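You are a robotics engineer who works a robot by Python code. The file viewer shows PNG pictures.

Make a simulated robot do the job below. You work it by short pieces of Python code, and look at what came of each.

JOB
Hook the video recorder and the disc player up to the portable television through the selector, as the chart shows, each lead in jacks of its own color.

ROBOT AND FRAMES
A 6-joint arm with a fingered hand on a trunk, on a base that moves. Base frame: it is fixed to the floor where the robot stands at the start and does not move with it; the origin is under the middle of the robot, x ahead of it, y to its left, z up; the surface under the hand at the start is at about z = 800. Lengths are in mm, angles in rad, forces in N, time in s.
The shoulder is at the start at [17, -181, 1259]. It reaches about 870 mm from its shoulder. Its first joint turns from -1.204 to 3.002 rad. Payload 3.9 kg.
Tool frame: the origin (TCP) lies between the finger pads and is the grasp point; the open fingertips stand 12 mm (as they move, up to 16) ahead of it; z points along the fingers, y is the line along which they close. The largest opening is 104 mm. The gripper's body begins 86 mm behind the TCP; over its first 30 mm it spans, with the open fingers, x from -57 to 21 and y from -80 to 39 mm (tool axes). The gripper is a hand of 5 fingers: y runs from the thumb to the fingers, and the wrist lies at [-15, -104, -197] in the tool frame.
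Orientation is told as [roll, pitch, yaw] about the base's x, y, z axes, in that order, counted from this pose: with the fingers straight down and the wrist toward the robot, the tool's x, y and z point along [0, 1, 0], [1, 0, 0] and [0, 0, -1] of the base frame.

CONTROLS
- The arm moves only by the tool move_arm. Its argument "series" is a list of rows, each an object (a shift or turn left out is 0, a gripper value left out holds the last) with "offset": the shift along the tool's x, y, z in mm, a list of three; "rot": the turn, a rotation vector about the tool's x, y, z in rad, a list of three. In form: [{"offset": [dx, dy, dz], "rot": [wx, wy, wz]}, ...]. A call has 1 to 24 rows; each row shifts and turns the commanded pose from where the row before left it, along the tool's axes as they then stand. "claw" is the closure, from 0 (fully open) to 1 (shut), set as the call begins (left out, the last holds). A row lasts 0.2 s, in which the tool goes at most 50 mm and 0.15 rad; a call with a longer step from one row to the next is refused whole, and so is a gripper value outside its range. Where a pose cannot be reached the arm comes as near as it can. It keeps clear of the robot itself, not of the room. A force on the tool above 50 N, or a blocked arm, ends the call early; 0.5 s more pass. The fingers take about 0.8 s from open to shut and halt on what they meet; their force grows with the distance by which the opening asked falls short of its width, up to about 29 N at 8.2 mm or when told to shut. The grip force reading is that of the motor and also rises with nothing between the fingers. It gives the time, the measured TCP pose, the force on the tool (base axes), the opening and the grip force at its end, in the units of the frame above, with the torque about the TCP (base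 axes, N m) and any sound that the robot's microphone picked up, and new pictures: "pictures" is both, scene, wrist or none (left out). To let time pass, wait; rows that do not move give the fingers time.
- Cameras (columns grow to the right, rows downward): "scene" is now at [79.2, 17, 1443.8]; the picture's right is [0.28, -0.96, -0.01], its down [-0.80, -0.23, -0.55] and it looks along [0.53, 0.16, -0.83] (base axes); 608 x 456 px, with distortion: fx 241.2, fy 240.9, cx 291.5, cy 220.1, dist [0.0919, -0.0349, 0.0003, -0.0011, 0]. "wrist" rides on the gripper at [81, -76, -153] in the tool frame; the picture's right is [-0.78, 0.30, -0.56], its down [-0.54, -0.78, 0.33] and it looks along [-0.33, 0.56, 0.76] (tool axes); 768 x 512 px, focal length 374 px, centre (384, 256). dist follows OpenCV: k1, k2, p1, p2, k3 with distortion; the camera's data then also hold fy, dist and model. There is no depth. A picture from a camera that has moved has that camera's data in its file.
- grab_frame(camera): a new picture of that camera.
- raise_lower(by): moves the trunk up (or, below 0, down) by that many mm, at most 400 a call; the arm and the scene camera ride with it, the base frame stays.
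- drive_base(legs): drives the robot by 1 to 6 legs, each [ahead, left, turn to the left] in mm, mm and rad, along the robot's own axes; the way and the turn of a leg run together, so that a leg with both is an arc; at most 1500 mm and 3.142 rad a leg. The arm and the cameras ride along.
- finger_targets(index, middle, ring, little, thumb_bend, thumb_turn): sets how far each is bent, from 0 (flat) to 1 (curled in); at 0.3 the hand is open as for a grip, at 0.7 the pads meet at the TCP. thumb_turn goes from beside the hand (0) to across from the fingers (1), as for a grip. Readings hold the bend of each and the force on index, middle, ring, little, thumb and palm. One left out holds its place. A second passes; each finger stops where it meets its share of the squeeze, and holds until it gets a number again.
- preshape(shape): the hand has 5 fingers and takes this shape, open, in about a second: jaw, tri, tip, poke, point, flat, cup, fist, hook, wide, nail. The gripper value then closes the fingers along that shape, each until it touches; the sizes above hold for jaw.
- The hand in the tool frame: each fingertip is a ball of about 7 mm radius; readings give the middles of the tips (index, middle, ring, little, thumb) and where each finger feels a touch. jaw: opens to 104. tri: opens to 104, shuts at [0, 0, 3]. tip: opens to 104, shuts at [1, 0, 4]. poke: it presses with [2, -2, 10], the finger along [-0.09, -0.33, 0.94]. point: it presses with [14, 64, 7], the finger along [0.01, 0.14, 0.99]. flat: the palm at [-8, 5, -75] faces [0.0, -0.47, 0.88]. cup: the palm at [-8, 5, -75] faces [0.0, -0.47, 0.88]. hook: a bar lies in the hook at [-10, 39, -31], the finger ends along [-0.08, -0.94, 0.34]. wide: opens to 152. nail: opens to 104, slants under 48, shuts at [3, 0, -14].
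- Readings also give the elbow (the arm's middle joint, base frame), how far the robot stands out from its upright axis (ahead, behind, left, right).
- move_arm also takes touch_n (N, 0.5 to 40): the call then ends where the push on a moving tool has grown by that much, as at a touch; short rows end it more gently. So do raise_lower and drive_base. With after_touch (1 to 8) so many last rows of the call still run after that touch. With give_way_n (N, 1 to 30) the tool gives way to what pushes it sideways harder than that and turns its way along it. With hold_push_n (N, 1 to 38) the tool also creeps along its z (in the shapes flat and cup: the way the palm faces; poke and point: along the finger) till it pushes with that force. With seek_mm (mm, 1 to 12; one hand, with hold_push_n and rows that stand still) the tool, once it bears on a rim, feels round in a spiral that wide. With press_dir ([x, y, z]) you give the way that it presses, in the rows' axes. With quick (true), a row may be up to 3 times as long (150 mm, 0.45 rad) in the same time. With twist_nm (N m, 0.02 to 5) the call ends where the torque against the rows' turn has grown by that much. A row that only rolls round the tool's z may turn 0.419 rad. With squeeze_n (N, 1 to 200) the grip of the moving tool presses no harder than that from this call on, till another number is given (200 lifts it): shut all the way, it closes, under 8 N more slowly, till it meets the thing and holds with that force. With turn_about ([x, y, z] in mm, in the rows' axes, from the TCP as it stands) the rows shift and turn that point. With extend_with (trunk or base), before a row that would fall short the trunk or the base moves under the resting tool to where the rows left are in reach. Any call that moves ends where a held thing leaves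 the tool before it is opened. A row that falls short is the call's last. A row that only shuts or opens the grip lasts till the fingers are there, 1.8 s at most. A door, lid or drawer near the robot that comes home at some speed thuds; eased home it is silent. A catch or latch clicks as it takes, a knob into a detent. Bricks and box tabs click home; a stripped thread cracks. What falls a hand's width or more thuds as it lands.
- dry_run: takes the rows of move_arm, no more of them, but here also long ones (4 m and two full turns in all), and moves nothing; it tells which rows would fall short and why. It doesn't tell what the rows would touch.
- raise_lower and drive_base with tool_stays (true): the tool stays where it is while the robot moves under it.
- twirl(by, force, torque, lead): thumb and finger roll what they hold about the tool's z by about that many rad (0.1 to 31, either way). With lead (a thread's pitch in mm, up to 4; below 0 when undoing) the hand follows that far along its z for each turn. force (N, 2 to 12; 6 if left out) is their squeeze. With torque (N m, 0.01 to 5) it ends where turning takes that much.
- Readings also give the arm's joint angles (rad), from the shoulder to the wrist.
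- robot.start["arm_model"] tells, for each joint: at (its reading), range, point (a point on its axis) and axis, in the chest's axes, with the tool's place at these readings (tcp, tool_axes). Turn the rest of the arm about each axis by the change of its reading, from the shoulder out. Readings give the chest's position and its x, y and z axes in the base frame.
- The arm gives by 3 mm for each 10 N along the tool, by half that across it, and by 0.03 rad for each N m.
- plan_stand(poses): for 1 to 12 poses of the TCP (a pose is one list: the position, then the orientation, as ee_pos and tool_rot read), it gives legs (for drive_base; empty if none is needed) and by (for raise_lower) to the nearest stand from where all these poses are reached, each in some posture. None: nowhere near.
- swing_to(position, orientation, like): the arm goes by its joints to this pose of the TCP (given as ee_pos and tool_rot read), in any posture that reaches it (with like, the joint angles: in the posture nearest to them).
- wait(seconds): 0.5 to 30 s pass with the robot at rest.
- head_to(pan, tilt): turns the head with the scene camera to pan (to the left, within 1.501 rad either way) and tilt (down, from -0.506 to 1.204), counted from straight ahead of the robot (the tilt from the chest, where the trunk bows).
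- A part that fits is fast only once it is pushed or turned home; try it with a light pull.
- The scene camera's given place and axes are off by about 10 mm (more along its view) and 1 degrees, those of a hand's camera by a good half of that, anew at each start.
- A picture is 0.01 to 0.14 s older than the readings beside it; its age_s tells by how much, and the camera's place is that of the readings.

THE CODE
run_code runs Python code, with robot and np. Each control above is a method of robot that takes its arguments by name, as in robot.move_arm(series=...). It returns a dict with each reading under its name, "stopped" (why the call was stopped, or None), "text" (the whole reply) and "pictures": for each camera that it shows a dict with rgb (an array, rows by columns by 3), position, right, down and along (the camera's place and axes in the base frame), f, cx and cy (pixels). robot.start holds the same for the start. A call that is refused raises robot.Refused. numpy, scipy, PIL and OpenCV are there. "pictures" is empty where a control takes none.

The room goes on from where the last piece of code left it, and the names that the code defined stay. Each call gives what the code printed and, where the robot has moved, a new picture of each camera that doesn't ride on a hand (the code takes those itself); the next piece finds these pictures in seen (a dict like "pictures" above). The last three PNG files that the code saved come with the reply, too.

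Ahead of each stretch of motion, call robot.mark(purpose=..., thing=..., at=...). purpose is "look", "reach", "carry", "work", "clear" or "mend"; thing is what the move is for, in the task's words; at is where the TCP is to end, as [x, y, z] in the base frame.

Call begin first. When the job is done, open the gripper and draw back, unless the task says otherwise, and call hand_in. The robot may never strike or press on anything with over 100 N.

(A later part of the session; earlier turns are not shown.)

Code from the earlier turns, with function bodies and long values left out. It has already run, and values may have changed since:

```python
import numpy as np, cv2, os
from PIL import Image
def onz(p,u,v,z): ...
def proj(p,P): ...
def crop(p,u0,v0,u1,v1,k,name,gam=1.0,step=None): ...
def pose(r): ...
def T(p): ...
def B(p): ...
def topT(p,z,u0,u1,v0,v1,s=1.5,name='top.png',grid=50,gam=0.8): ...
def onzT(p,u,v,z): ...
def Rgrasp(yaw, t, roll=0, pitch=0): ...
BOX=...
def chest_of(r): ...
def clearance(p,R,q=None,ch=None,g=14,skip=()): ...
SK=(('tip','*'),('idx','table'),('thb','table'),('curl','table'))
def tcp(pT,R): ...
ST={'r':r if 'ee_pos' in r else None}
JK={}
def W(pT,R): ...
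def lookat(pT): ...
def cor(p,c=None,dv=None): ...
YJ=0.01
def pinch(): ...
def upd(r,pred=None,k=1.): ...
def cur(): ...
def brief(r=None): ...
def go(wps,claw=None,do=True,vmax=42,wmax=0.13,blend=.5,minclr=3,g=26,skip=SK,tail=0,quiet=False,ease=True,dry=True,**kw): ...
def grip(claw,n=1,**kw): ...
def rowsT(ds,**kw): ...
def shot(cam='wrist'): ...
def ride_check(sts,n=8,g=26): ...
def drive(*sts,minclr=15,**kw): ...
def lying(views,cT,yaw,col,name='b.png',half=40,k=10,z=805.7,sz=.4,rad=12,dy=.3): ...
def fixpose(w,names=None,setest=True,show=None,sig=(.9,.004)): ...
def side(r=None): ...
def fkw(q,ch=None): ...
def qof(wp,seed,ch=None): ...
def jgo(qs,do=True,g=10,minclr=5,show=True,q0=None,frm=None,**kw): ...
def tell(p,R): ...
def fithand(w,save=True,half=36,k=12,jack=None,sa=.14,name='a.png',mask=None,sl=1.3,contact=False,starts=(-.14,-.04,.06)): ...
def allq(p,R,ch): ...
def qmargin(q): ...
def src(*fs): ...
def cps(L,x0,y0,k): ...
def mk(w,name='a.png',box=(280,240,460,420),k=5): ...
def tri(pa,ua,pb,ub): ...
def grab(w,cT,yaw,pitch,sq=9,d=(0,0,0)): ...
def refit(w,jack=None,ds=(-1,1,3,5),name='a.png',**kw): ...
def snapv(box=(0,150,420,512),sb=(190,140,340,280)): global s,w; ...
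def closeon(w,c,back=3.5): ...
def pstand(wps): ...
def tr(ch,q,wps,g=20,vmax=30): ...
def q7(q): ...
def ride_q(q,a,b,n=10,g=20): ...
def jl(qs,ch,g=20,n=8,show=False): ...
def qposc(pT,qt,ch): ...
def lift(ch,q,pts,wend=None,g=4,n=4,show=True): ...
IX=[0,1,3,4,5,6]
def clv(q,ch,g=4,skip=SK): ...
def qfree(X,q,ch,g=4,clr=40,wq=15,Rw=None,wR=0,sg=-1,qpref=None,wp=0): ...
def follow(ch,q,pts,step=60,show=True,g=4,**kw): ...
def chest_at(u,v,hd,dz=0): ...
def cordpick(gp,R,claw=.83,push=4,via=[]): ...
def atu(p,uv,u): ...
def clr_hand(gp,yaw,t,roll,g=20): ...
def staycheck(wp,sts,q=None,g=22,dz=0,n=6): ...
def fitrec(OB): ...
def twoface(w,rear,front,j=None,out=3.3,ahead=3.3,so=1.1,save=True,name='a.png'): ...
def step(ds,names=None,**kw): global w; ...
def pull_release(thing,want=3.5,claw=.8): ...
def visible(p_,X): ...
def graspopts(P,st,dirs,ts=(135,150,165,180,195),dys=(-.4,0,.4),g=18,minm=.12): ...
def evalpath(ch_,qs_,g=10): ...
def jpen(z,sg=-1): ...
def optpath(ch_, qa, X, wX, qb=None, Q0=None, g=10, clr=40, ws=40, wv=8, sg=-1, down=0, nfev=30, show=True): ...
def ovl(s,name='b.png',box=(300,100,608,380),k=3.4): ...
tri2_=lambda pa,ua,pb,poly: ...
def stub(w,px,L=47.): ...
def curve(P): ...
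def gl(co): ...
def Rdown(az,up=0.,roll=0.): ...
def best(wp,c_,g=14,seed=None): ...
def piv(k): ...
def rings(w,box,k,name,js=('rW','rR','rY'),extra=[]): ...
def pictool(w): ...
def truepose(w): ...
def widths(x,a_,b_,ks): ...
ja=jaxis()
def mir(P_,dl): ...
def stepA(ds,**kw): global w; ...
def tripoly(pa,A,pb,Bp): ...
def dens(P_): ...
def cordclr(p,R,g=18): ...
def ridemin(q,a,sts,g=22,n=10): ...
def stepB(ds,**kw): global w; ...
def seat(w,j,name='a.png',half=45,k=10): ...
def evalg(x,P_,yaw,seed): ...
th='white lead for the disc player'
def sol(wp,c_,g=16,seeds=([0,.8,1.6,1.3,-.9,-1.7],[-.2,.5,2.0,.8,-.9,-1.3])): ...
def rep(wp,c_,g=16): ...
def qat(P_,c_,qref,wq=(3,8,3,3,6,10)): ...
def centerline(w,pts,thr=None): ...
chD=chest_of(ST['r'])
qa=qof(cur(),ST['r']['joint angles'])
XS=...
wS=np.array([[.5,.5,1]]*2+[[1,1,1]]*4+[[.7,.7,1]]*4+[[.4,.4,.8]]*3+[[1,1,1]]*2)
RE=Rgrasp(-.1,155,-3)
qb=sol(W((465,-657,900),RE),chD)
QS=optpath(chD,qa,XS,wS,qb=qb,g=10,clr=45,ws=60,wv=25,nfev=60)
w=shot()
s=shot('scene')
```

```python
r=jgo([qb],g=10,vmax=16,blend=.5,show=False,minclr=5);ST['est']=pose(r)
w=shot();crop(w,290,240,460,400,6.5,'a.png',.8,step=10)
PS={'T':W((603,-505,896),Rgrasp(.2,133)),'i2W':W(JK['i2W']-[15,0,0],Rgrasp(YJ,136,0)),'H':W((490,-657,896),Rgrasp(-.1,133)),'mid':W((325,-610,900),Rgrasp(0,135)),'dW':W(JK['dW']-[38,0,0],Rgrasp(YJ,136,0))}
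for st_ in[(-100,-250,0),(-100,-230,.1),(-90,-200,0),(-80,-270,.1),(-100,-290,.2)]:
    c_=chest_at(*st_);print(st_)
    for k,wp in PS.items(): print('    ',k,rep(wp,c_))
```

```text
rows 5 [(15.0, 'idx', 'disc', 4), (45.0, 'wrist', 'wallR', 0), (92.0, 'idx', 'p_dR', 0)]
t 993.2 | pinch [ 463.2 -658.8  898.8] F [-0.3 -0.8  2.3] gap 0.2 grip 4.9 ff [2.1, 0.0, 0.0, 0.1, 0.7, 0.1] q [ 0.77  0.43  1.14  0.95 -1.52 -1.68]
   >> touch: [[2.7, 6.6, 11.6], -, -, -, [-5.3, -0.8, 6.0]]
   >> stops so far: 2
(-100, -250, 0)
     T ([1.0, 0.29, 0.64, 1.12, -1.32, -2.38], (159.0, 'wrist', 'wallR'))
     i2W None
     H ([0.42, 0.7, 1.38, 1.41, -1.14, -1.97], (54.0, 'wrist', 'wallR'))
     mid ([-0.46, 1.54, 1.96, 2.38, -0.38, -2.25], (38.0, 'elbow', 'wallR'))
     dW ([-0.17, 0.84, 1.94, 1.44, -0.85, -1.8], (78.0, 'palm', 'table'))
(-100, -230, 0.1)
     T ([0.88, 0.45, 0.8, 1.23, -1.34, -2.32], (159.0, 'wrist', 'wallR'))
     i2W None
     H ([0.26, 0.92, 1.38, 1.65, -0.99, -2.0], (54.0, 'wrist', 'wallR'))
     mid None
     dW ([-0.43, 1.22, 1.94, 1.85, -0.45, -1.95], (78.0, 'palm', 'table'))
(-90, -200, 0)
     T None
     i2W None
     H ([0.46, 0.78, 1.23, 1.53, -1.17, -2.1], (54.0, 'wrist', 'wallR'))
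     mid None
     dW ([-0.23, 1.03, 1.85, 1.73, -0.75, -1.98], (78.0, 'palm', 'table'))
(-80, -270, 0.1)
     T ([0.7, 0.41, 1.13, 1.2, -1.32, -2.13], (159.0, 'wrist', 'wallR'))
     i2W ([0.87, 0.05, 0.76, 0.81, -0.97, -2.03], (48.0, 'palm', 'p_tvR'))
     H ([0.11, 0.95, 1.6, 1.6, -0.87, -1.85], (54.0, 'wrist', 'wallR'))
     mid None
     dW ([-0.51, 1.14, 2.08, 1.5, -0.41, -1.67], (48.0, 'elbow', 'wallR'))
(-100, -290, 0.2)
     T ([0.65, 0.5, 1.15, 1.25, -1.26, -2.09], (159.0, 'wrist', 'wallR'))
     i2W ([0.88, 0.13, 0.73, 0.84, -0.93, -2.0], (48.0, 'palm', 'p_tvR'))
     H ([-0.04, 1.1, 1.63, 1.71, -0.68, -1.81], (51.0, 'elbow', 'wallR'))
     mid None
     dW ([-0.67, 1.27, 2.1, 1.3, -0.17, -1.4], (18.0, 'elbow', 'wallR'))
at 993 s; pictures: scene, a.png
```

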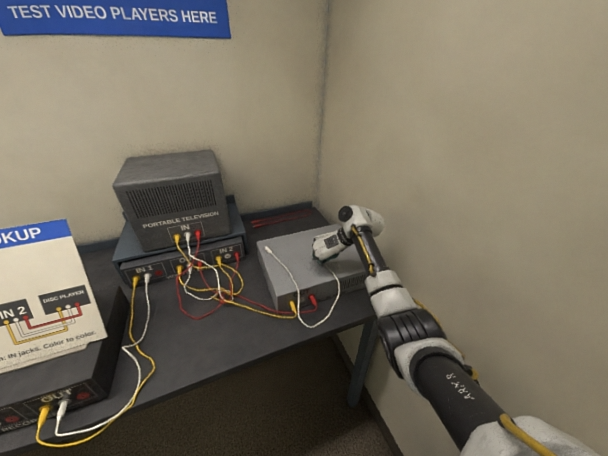

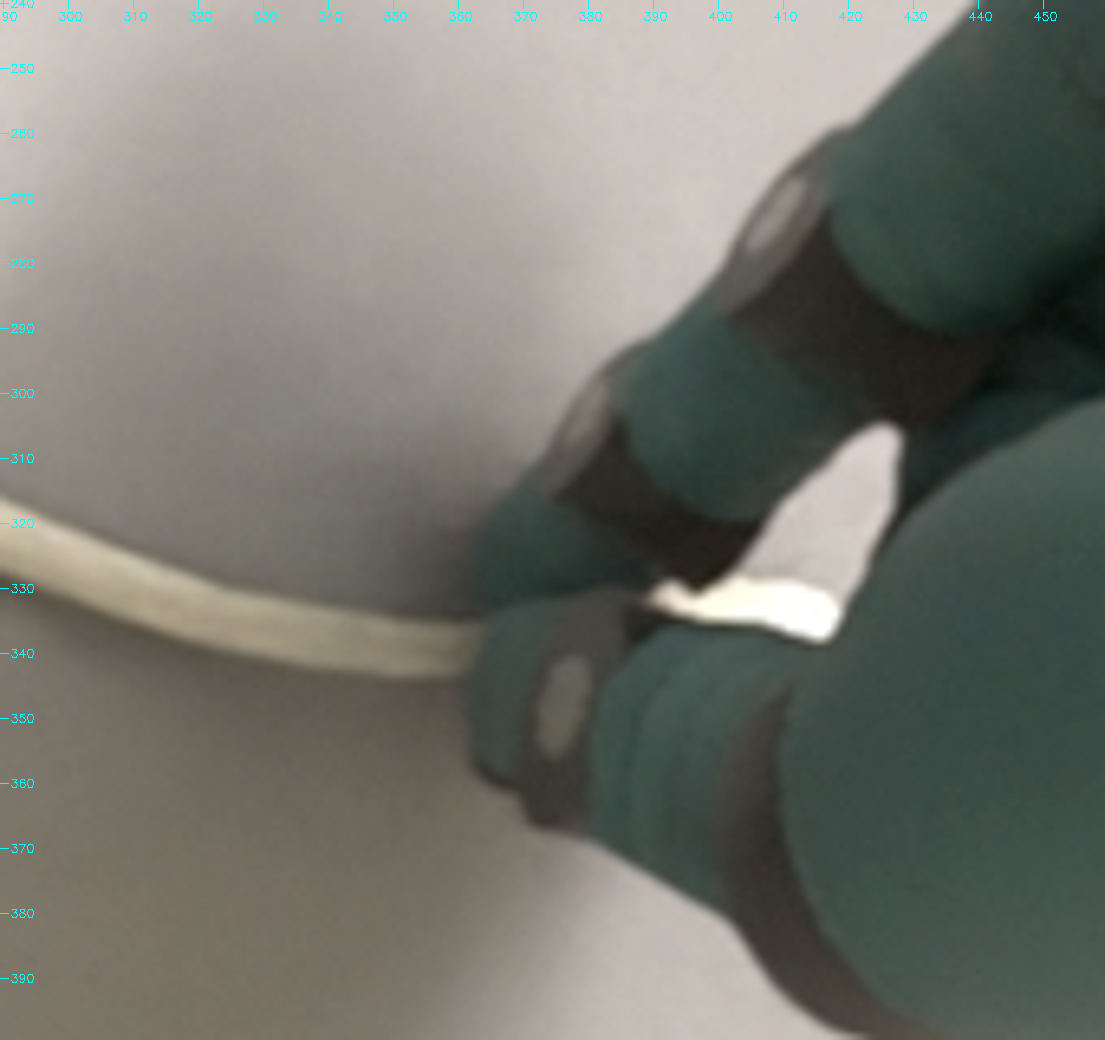

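```python
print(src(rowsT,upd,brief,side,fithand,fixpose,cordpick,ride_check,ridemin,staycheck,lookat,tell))
w=shot();Image.fromarray(w['rgb']).save('a.png');s=shot('scene');Image.fromarray(s['rgb']).resize((1216,912)).save('b.png');print(ST['r']['text'])
```

```text
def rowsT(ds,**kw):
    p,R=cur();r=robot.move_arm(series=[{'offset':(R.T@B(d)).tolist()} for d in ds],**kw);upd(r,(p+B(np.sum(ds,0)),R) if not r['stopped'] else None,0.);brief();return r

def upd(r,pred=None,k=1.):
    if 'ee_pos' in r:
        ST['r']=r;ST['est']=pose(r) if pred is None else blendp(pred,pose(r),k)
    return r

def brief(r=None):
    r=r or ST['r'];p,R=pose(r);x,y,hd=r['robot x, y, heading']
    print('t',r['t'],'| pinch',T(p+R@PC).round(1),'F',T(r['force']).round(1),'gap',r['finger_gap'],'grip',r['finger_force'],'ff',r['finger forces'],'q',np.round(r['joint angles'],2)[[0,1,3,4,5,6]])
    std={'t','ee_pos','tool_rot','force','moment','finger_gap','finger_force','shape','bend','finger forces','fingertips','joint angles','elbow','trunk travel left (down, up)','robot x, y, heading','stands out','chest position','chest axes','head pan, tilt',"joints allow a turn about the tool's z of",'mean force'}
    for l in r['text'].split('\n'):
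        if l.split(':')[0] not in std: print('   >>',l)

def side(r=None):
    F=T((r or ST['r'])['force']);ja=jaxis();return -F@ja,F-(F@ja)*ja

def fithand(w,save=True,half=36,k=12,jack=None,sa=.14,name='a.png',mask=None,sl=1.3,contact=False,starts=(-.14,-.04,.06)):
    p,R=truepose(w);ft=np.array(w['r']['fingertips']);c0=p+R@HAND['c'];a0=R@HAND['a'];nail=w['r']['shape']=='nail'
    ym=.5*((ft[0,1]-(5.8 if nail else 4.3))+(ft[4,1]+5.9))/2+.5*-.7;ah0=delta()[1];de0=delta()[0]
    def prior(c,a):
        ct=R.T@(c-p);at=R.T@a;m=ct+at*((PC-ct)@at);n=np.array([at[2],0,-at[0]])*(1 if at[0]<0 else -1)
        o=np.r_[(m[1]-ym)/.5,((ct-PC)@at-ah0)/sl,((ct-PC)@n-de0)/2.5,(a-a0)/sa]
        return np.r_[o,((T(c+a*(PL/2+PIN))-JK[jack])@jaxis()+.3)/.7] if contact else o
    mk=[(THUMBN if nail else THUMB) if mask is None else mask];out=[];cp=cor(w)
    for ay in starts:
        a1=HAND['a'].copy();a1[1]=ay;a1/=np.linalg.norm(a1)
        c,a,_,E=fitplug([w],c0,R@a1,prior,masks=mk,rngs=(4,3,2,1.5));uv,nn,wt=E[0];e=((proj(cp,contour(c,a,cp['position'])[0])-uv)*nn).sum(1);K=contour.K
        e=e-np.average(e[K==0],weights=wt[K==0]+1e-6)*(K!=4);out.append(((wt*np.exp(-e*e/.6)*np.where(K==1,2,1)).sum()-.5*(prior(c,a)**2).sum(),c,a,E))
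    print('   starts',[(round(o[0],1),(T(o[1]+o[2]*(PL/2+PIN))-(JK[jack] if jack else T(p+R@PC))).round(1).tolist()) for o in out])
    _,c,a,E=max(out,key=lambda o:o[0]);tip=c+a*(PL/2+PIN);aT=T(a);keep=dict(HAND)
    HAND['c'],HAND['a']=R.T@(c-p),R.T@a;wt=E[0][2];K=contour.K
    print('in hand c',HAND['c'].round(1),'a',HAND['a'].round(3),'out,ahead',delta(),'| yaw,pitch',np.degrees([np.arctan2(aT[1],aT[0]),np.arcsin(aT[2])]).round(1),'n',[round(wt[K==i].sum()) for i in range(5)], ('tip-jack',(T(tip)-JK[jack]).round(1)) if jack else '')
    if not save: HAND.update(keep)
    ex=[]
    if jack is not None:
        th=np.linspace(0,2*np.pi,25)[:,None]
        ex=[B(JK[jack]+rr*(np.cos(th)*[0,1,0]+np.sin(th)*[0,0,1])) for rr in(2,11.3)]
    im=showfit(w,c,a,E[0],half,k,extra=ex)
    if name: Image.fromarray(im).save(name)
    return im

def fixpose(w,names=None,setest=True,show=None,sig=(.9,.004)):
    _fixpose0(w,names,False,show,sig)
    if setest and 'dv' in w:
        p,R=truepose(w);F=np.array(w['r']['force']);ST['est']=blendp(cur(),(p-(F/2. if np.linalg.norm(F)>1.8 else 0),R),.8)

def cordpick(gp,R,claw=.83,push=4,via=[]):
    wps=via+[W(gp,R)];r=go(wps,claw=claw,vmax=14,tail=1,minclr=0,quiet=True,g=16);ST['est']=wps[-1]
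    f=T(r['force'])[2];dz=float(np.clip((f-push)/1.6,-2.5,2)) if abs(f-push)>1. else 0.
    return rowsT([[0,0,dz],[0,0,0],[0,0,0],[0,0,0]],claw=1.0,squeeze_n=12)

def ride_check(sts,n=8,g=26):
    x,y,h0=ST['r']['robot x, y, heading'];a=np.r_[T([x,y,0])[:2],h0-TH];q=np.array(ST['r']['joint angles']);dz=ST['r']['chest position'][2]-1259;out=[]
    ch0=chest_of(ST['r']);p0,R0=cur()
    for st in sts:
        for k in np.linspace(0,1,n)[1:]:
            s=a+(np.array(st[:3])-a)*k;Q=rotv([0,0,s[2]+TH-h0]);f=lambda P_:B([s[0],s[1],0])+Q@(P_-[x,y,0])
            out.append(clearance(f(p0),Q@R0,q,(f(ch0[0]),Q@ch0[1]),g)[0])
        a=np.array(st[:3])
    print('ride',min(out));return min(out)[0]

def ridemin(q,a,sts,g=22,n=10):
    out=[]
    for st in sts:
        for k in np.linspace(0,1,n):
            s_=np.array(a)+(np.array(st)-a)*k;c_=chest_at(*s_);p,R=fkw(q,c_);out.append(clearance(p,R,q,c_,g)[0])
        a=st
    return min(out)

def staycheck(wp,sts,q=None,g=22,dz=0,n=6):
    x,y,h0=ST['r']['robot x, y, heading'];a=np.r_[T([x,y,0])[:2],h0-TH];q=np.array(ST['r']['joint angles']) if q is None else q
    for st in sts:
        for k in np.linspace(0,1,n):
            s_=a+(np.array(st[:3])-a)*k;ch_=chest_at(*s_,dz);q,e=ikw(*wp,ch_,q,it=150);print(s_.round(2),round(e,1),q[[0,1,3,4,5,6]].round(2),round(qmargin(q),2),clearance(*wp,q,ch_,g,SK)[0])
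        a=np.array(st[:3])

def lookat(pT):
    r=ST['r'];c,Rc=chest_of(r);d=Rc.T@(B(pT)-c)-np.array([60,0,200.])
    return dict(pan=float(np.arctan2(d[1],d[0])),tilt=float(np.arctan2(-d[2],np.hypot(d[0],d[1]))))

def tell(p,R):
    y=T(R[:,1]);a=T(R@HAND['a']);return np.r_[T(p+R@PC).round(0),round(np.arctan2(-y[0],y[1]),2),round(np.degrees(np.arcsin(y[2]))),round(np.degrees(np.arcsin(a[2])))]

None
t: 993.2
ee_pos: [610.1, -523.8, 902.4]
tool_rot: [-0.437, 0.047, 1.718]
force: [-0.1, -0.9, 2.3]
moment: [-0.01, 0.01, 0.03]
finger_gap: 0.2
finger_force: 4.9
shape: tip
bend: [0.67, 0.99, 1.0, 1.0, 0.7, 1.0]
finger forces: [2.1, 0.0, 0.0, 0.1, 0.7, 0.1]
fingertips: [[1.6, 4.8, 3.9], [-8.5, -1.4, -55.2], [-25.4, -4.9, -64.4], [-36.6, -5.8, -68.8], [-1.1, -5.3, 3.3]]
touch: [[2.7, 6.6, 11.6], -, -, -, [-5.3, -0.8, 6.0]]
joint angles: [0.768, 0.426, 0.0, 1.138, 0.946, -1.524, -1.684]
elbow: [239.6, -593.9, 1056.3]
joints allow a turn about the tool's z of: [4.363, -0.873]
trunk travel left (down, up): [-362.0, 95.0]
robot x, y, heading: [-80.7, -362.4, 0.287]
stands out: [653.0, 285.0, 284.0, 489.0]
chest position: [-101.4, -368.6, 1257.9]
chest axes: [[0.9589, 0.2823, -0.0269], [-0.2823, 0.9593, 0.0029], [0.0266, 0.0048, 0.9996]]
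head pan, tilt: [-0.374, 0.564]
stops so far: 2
at 993 s; pictures: a.png, b.png
```

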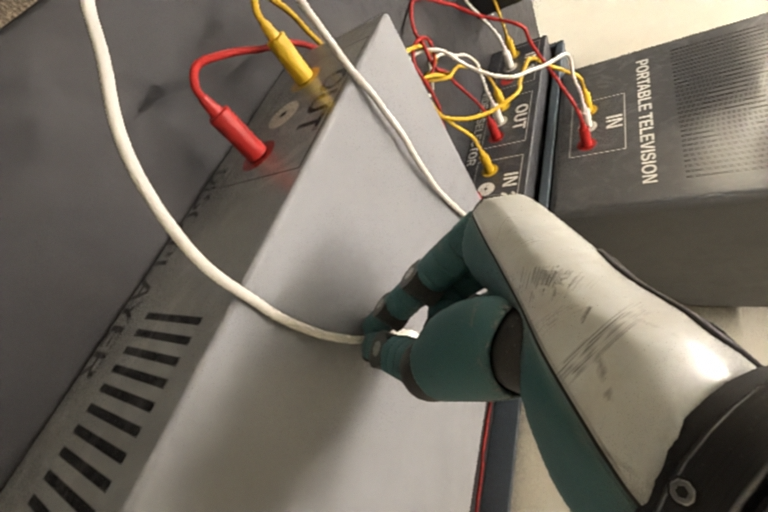

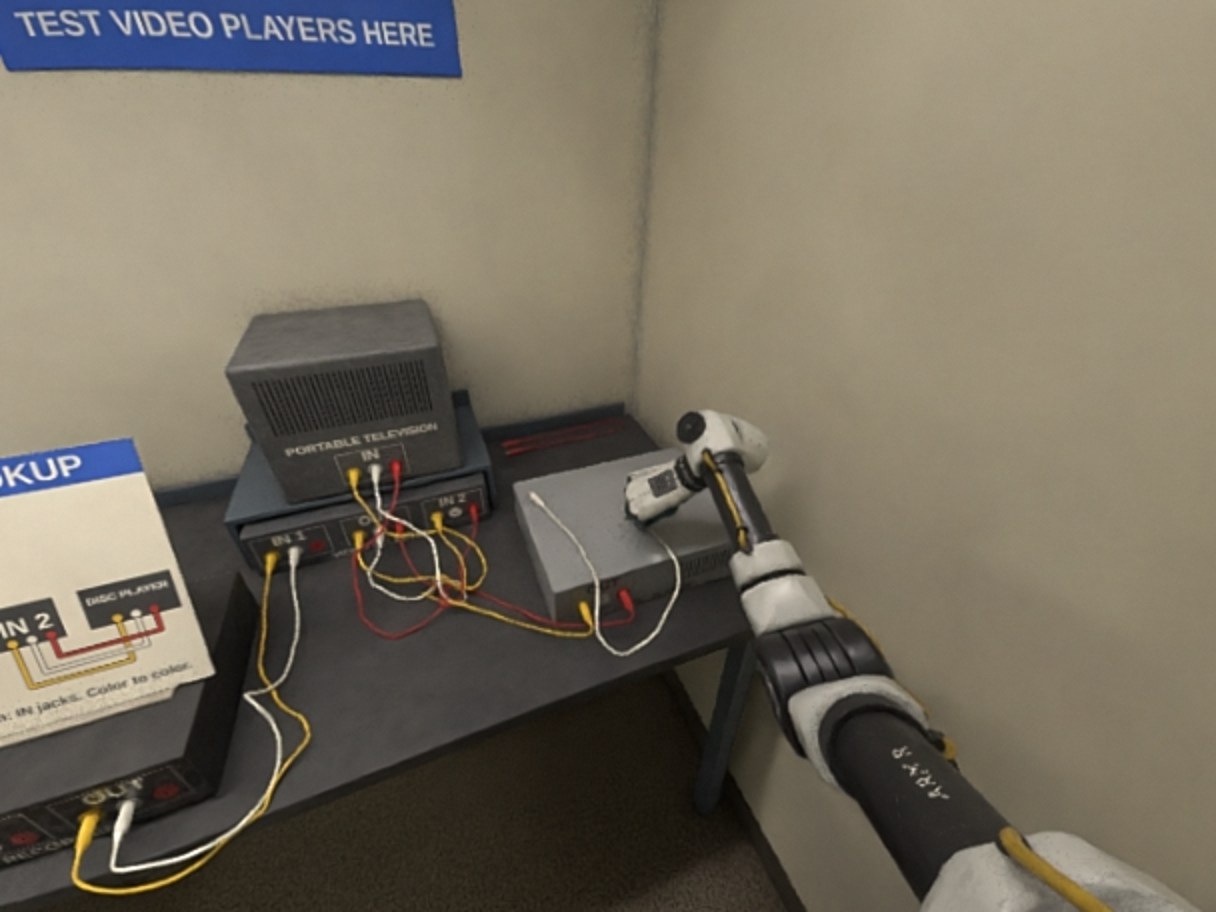

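```python
ST['est']=pose(ST['r'])
robot.mark(purpose='clear',thing=th,at=(cur()[0]+[0,0,60]).tolist())
grip(.55,n=3)
w=shot();Image.fromarray(w['rgb']).save('a.png');s=shot('scene');crop(s,240,200,400,340,6,'b.png',.8)
x_=[(-30,-250,.2),(-30,-270,.2),(0,-250,.2),(-50,-280,.2),(-30,-300,.3),(0,-300,.3)]
for st in x_:
    c_=chest_at(*st);print(st,rep(W([603,-505,895],Rgrasp(.2,132.5,0)),c_),rep(W(JK['i2W']-30*ja,Rgrasp(YJ,135,0)),c_))
print(BOX)
```

```text
t 995.0 | pinch [ 464.4 -656.9  900.8] F [-0.9  1.4  2.4] gap 51.7 grip 0.0 ff [3.2, 0.0, 0.0, 0.0, 0.0, 0.0] q [ 0.77  0.42  1.13  0.95 -1.52 -1.69]
   >> touch: [[3.4, 36.2, 11.9], -, -, -, -]
   >> stops so far: 2
(-30, -250, 0.2) ([0.34, 0.71, 1.49, 1.47, -1.16, -1.99], (158.0, 'wrist', 'wallR')) ([0.46, 0.22, 1.4, 0.82, -1.07, -1.77], (57.0, 'palm', 'p_tvR'))
(-30, -270, 0.2) ([0.34, 0.67, 1.53, 1.41, -1.16, -1.95], (158.0, 'wrist', 'wallR')) ([0.47, 0.17, 1.4, 0.77, -1.07, -1.76], (57.0, 'palm', 'p_tvR'))
(0, -250, 0.2) ([0.2, 0.8, 1.63, 1.53, -1.07, -1.94], (157.0, 'elbow', 'wallR')) ([0.36, 0.22, 1.55, 0.81, -1.09, -1.72], (57.0, 'palm', 'p_tvR'))
(-50, -280, 0.2) ([0.42, 0.61, 1.44, 1.35, -1.2, -1.97], (158.0, 'wrist', 'wallR')) ([0.55, 0.14, 1.28, 0.76, -1.05, -1.8], (57.0, 'palm', 'p_tvR'))
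(-30, -300, 0.3) ([0.18, 0.8, 1.65, 1.46, -0.99, -1.84], (123.0, 'elbow', 'wallR')) ([0.4, 0.22, 1.48, 0.74, -1.03, -1.65], (57.0, 'palm', 'p_tvR'))
(0, -300, 0.3) ([0.04, 0.9, 1.78, 1.5, -0.87, -1.78], (95.0, 'elbow', 'wallR')) ([0.3, 0.22, 1.62, 0.72, -1.04, -1.6], (57.0, 'palm', 'p_tvR'))
{'table': ([286, -856, 770], [950, 404, 800]), 'sel': ([673, -423, 800], [900, -29, 896]), 'shelf': ([701, -444, 800], [950, -12, 917]), 'tv': ([704, -390, 915], [945, -100, 1172]), 'disc': ([385, -850, 800], [661, -479, 888]), 'rec': ([327, -44, 800], [600, 315, 893]), 'wallR': ([-2000, -1200, 0], [1200, -870, 2500]), 'wallB': ([968, -1200, 0], [1300, 2000, 2500]), 'lip': ([949, -856, 800], [975, 404, 842]), 'table2': ([270, 404, 760], [965, 1600, 800]), 'p_dR': ([np.float64(345.55060038724554), np.float64(-598.1408109338354), np.float64(835.0362277863704)], [np.float64(385.55060038724554), np.float64(-586.1408109338354), np.float64(847.0362277863704)]), 'p_dY': ([np.float64(345.08606697164197), np.float64(-530.5424070421325), np.float64(835.0362277863704)], [np.float64(385.08606697164197), np.float64(-518.5424070421325), np.float64(847.0362277863704)]), 'p_oW': ([np.float64(634.1990839707065), np.float64(-232.5401861089681), np.float64(835.994854813034)], [np.float64(674.1990839707065), np.float64(-220.5401861089681), np.float64(847.994854813034)]), 'p_oY': ([np.float64(633.913179689113), np.float64(-198.6631244107349), np.float64(835.9729429060658)], [np.float64(673.913179689113), np.float64(-186.6631244107349), np.float64(847.9729429060658)]), 'p_oR': ([np.float64(634.5661932341056), np.float64(-266.3455719917368), np.float64(835.9679728646054)], [np.float64(674.5661932341056), np.float64(-254.3455719917368), np.float64(847.9679728646054)]), 'p_i2Y': ([np.float64(635.1858410734418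), np.float64(-333.3151340941534), np.float64(836.018545281645)], [np.float64(675.1858410734418), np.float64(-321.3151340941534), np.float64(848.018545281645)]), 'p_i2R': ([np.float64(635.739635017678), np.float64(-400.97199279466463), np.float64(835.9630668156015)], [np.float64(675.739635017678), np.float64(-388.97199279466463), np.float64(847.9630668156015)]), 'p_tvY': ([np.float64(663.3469506206604), np.float64(-217.49545403923113), np.float64(951.0784423125957)], [np.float64(703.3469506206604), np.float64(-205.49545403923113), np.float64(963.0784423125957)]), 'p_tvR': ([np.float64(664.0787578862178), np.float64(-284.9099010151484), np.float64(951.0888892677967)], [np.float64(704.0787578862178), np.float64(-272.9099010151484), np.float64(963.0888892677967)]), 'p_tvW': ([np.float64(663.7224615914204), np.float64(-251.26122232140193), np.float64(951.0784979467198)], [np.float64(703.7224615914204), np.float64(-239.26122232140193), np.float64(963.0784979467198)]), 'p_i1Y': ([np.float64(632.500095189847), np.float64(-64.36549670341111), np.float64(835.9288097045985)], [np.float64(672.500095189847), np.float64(-52.365496703411104), np.float64(847.9288097045985)]), 'p_rY': ([np.float64(284.6830008782136), np.float64(54.27121537131066), np.float64(835.1166244316285)], [np.float64(324.6830008782136), np.float64(66.27121537131066), np.float64(847.1166244316285)]), 'p_rW': ([np.float64(285.13183702752514), np.float64(20.474195589811124), np.float64(835.1166244316285)], [np.float64(325.13183702752514), np.float64(32.474195589811124), np.float64(847.1166244316285)]), 'p_i1W': ([np.float64(632.9255921094568), np.float64(-98.09561985698758), np.float64(835.9843553842783)], [np.float64(672.9255921094568), np.float64(-86.09561985698758), np.float64(847.9843553842783)])}
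at 996 s; pictures: scene, a.png, b.png
```

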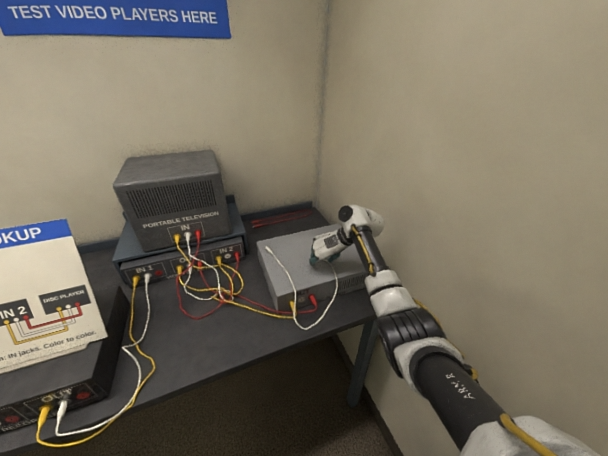

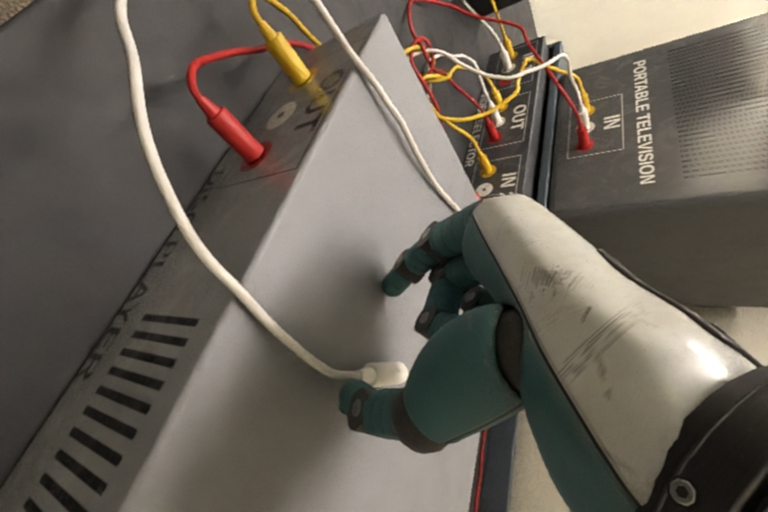

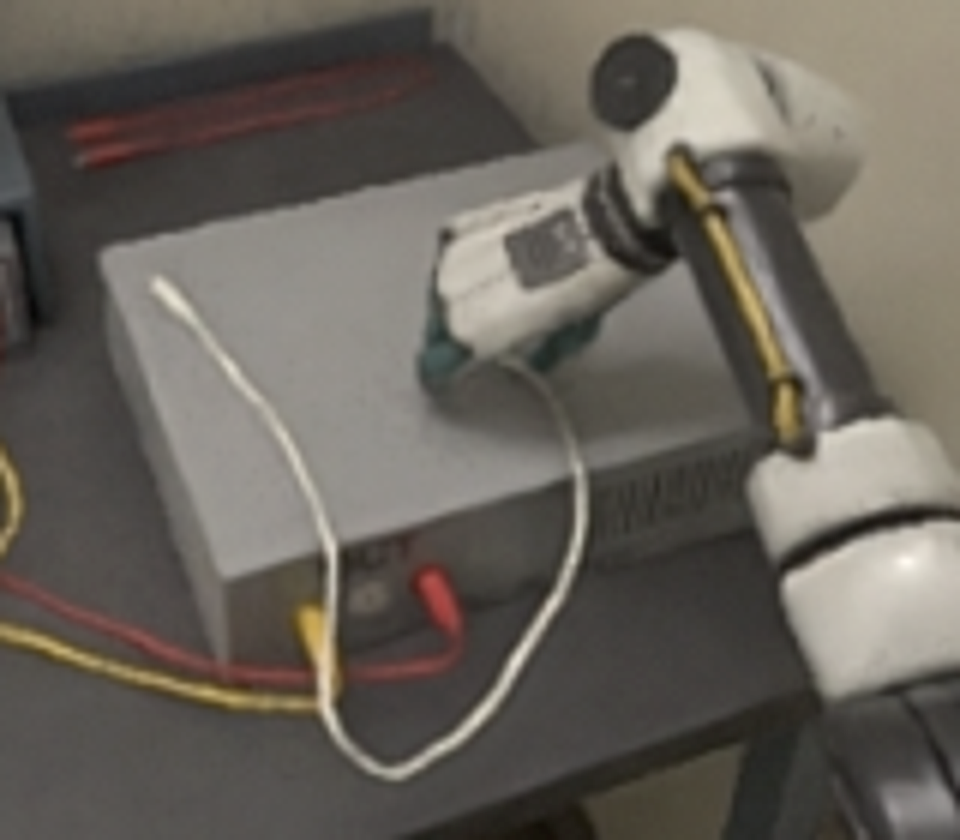

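```python
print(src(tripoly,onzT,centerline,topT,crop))
fixpose(w,names=['dW'],setest=False) if False else None
crop(w,200,0,400,170,6,'a.png',.8,step=10);crop(s,270,280,330,335,16,'b.png',.8,step=5)
```

```text
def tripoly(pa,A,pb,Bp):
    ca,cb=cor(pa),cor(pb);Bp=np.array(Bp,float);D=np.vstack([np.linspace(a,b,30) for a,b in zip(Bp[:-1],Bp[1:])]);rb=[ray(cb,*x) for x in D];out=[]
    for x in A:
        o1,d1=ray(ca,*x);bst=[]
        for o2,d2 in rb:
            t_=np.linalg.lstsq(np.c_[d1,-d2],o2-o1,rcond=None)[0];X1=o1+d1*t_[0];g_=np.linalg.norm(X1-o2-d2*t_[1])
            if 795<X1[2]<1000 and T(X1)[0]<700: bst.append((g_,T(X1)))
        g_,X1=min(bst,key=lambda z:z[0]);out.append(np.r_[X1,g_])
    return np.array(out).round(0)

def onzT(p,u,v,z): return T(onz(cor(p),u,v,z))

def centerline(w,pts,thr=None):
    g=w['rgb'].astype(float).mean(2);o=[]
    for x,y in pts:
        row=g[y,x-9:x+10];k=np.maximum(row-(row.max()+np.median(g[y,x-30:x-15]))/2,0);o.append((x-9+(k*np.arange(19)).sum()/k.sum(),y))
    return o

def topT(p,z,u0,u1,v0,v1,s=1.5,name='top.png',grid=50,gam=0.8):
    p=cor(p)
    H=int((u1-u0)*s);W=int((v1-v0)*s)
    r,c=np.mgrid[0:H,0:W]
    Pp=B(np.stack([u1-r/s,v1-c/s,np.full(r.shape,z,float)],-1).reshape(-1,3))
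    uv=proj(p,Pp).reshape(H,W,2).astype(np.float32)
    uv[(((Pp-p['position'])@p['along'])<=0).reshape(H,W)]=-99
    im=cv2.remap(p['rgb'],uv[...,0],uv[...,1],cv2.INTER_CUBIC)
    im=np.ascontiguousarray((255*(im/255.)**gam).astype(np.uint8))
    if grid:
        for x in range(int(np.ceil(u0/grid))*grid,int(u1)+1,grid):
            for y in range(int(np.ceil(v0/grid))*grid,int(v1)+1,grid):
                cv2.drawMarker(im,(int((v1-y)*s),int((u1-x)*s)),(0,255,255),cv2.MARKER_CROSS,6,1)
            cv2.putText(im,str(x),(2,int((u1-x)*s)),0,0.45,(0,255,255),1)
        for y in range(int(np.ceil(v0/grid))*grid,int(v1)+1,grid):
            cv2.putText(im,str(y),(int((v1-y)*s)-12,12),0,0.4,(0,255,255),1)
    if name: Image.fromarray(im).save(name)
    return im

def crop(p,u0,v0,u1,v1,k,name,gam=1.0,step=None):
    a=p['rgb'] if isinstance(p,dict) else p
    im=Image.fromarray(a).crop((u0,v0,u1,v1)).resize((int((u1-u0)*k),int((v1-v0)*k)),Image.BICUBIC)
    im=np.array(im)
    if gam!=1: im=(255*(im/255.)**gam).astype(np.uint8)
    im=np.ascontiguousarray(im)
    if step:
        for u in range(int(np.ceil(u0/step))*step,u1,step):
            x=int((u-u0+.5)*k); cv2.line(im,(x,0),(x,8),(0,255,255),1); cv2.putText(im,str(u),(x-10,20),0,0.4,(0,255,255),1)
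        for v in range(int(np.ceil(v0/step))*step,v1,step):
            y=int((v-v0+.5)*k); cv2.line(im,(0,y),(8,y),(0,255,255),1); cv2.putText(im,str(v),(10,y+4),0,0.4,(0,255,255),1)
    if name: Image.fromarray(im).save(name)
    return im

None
at 996 s; pictures: a.png, b.png
```

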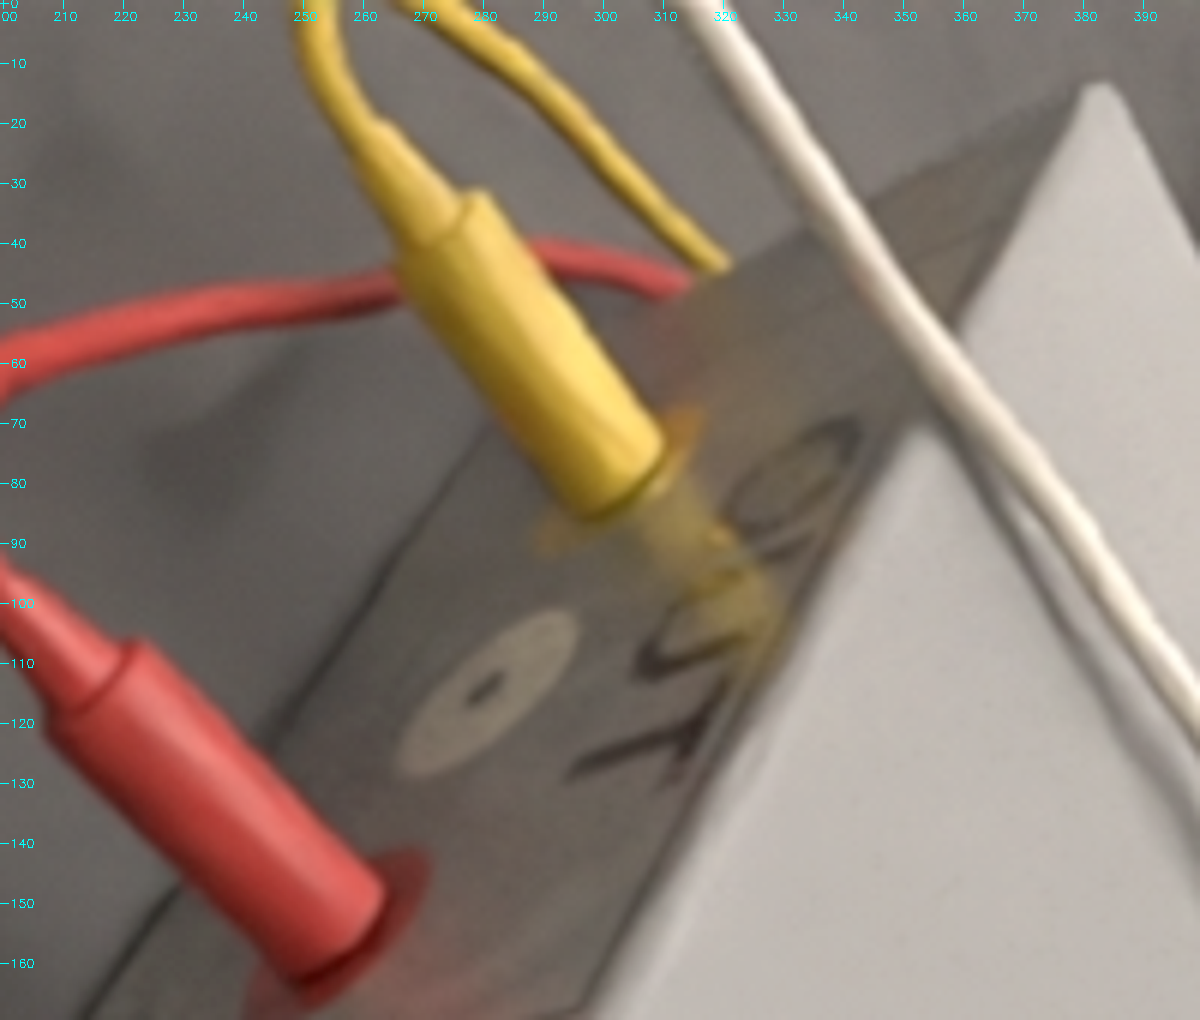

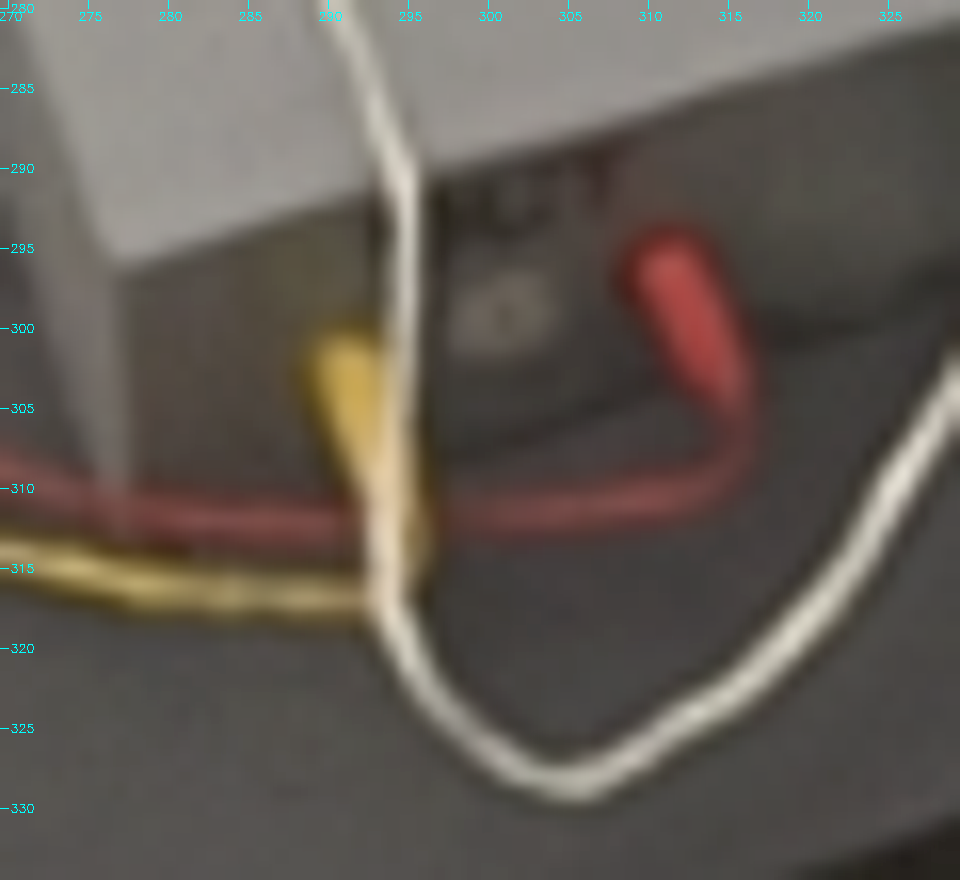

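```python
Lg=[(285,270),(290,280),(295,290),(294.7,300),(293.5,312),(294,318),(297,324),(304,328)]
print(tripoly(w,[(316,0),(340,38),(358,62),(400,120)],s,Lg))
print(tripoly(w,[(121,0),(130,80),(150,180),(200,260),(240,295),(300,350)],s,[(304,328),(312,325),(321,318),(329,304),(335,292),(337,280),(334,270),(328,262)]))
print('rings',T(onz(cor(w),280,114,841)),onzT(s,301,299,841),JK['dW'])
for x_ in [(294,318),(304,328),(312,325)]: print([onzT(s,*x_,z_).round(0) for z_ in(803,830,860)])
print(onzT(w,385,374,894),onzT(w,362,375,894),onzT(s,268,249,894))
```

```text
[[ 356. -521.  882.    0.]
 [ 375. -529.  888.    0.]
 [ 388. -534.  893.    0.]
 [ 429. -533.  897.    0.]]
[[ 308. -577.  836.    0.]
 [ 327. -615.  855.    0.]
 [ 352. -646.  862.    0.]
 [ 375. -668.  882.    0.]
 [ 389. -675.  894.    0.]
 [ 423. -682.  897.    0.]]
rings [ 389.136 -554.213  841.   ] [ 390.286 -555.632  841.   ] [ 385.318 -558.342  841.036]
[array([ 360., -521.,  803.]), array([ 343., -515.,  830.]), array([ 324., -508.,  860.])]
[array([ 319., -538.,  803.]), array([ 304., -531.,  830.]), array([ 286., -523.,  860.])]
[array([ 320., -564.,  803.]), array([ 304., -556.,  830.]), array([ 287., -547.,  860.])]
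[ 491.762 -669.411  894.   ] [ 472.05  -676.571  894.   ] [ 599.116 -506.949  894.   ]
at 996 s; pictures: none, as the robot has not moved
```

```python
ch=chest_of(ST['r'])
c,yaw=lying([w],[492,-669],.33,'W',z=894.2,name='a.png')
for yw in(.1,.2,.3,.4):
    for rl in(0,-5,-10): print(yw,rl,rep(W([490,-670,896],Rgrasp(yw,132.5,rl)),ch))
for rl in(0,-5,-10,10): print('jack',rl,rep(W(JK['dW']-28*ja,Rgrasp(YJ,135,rl)),ch),rep(W(JK['dW']-60*ja+[0,0,70],Rgrasp(YJ,135,rl)),ch))
print(YJ,SK)
```

```text
lying [ 493.8 -669.4  894.6] yaw 0.276 pitch -0.044 n [33]
0.1 0 ([0.74, 0.52, 0.99, 1.3, -1.33, -2.24], (8.0, 'wrist', 'wallR'))
0.1 -5 ([0.71, 0.5, 1.08, 1.21, -1.32, -2.21], (24.0, 'wrist', 'wallR'))
0.1 -10 ([0.68, 0.48, 1.15, 1.11, -1.31, -2.19], (40.0, 'wrist', 'wallR'))
0.2 0 ([0.85, 0.51, 0.8, 1.31, -1.42, -2.39], (-7.0, 'wrist', 'wallR'))
0.2 -5 ([0.79, 0.5, 0.93, 1.24, -1.4, -2.35], (9.0, 'wrist', 'wallR'))
0.2 -10 ([0.75, 0.49, 1.04, 1.15, -1.39, -2.32], (25.0, 'wrist', 'wallR'))
0.3 0 None
0.3 -5 ([0.92, 0.49, 0.72, 1.23, -1.48, -2.52], (-5.0, 'wrist', 'wallR'))
0.3 -10 ([0.84, 0.49, 0.89, 1.17, -1.46, -2.47], (11.0, 'wrist', 'wallR'))
0.4 0 None
0.4 -5 None
0.4 -10 ([0.97, 0.47, 0.66, 1.15, -1.52, -2.65], (-1.0, 'wrist', 'wallR'))
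jack 0 ([0.1, 0.45, 1.83, 1.08, -1.11, -1.76], (77.0, 'palm', 'table')) ([0.01, 0.62, 2.09, 1.12, -1.1, -1.51], (101.0, 'elbow', 'wallR'))
jack -5 ([0.11, 0.39, 1.85, 0.95, -1.17, -1.75], (75.0, 'palm', 'table')) ([0.04, 0.55, 2.12, 0.99, -1.2, -1.52], (120.0, 'elbow', 'wallR'))
jack -10 ([0.12, 0.34, 1.87, 0.82, -1.22, -1.77], (72.0, 'palm', 'table')) ([0.06, 0.47, 2.14, 0.87, -1.31, -1.55], (144.0, 'elbow', 'wallR'))
jack 10 ([0.09, 0.53, 1.75, 1.36, -1.01, -1.82], (81.0, 'palm', 'table')) ([-0.02, 0.74, 2.03, 1.39, -0.92, -1.57], (72.0, 'elbow', 'wallR'))
0.01 (('tip', '*'), ('idx', 'table'), ('thb', 'table'), ('curl', 'table'))
at 996 s; pictures: a.png
```

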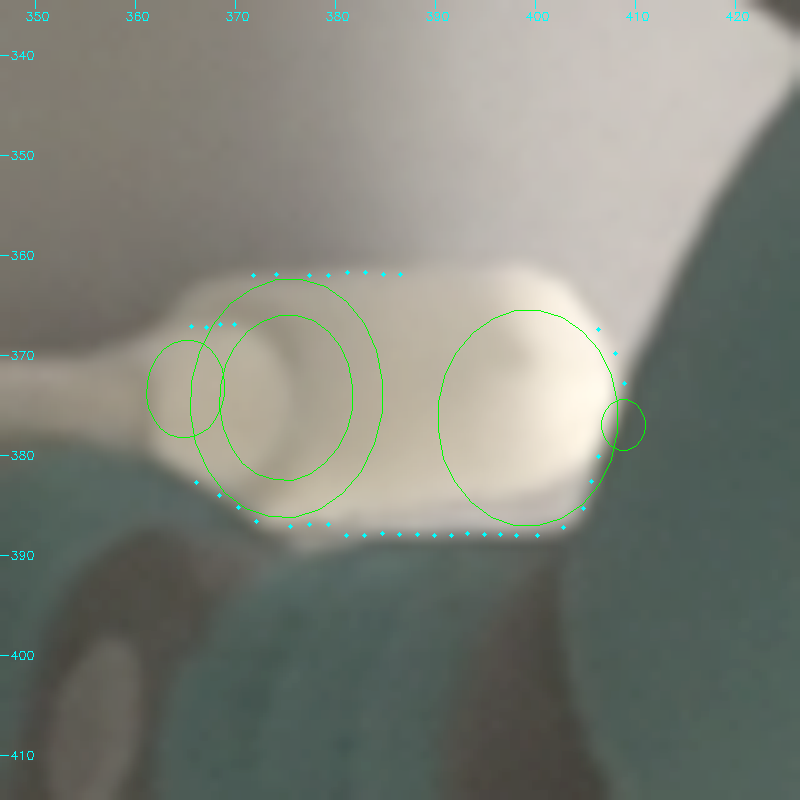

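```python
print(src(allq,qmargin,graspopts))
for nm_,wp in (('H A',W([490,-670,896],Rgrasp(.33,47.5,0))),('dW A',W(JK['dW']-28*ja,Rgrasp(YJ,45,0))),('dW A20',W(JK['dW']-28*ja,Rgrasp(YJ,45,20)))):
    print(nm_,[ (np.round(q,2).tolist(),round(qmargin(q),2)) for q in allq(*wp,ch)])
```

```text
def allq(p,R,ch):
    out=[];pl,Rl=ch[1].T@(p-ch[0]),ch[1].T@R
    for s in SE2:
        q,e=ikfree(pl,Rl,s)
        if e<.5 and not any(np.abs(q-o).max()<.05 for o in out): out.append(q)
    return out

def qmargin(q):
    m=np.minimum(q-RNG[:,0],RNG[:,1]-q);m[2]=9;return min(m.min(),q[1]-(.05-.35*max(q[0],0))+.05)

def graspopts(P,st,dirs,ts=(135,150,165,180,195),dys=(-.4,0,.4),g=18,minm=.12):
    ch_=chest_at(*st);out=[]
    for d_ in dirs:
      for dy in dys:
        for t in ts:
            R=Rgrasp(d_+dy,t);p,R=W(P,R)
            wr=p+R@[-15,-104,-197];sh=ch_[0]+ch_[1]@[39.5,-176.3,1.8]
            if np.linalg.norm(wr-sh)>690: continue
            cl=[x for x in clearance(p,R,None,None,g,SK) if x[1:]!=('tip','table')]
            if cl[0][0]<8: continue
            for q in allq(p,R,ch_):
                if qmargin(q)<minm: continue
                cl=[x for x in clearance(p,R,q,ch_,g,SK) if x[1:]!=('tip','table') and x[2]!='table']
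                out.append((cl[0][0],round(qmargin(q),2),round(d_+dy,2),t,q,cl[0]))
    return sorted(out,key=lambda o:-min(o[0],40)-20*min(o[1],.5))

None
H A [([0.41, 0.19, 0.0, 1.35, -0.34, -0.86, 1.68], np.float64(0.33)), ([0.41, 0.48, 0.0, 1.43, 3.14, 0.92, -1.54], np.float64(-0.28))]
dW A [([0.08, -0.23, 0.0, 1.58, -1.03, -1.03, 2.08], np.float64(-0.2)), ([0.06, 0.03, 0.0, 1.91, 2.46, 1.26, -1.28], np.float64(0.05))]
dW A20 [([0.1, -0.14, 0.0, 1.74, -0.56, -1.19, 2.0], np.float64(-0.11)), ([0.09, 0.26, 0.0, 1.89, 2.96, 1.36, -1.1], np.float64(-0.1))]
at 996 s; pictures: none, as the robot has not moved
```

```python
R0=cur()[1];Rl=Rgrasp(-.08,145,-2)
robot.mark(purpose='clear',thing=th,at=tcp(np.array([425,-665,945.]),Rl).tolist())
go([W(pinch()+[-3,0,22],R0),W([425,-665,945],Rl)],claw=.6,minclr=0,g=30)
st=(-30,-250,.2);robot.mark(purpose='reach',thing=th,at=tcp(np.array([598,-507,896.]),Rgrasp(.2,132.5)).tolist())
print(ride_check([st]))
w=shot();c,yaw=lying([w],[493,-669],.3,'W',z=894.2,name='a.png')
```

```text
rows 2 ik err 0.0 jump 0.23 q end [ 0.52  0.62  0.    1.55  1.17 -1.42 -1.59] [(45.0, 'idx', 'disc', 0), (47.0, 'wrist', 'wallR', 1), (106.0, 'idx', 'p_dR', 0)]
t 996.8 | pinch [ 425.8 -665.4  944.3] F [-0.4 -0.3 -0.4] gap 40.6 grip 0.0 ff [0.0, 0.0, 0.0, 0.1, 0.0, 0.1] q [ 0.52  0.6   1.57  1.15 -1.43 -1.58]
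   >> stops so far: 2
ride (49.0, 'tip', 'disc')
49.0
lying [ 492.4 -668.5  895.2] yaw 0.36 pitch -0.093 n [48]
at 997 s; pictures: scene, a.png
```

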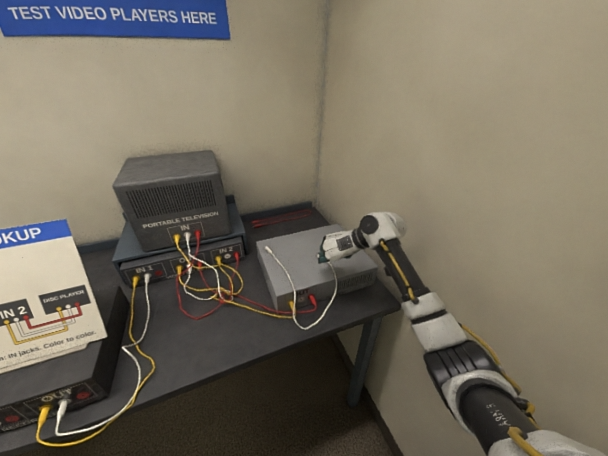

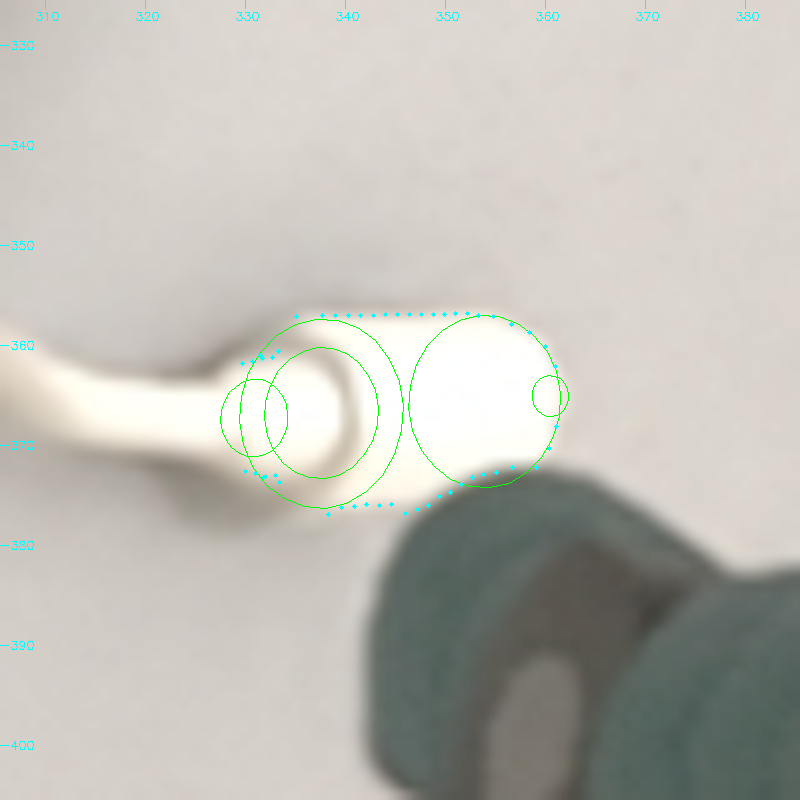

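```python
drive(st);ST['est']=pose(ST['r'])
w=shot();Image.fromarray(w['rgb']).save('a.png');print(proj(cor(w),B([599,-507,894])))
```

```text
ride (49.0, 'tip', 'disc')
t 999.0 | pinch [ 611.5 -483.8  944.1] F [1.1 0.1 0.1] gap 40.6 grip 0.0 ff [0.0, 0.0, 0.1, 0.0, 0.0, 0.0] q [ 0.52  0.6   1.56  1.15 -1.43 -1.58]
   >> stops so far: 2
   base [ -33. -246.] 0.196
[[265.383 342.314]]
at 999 s; pictures: scene, a.png
```

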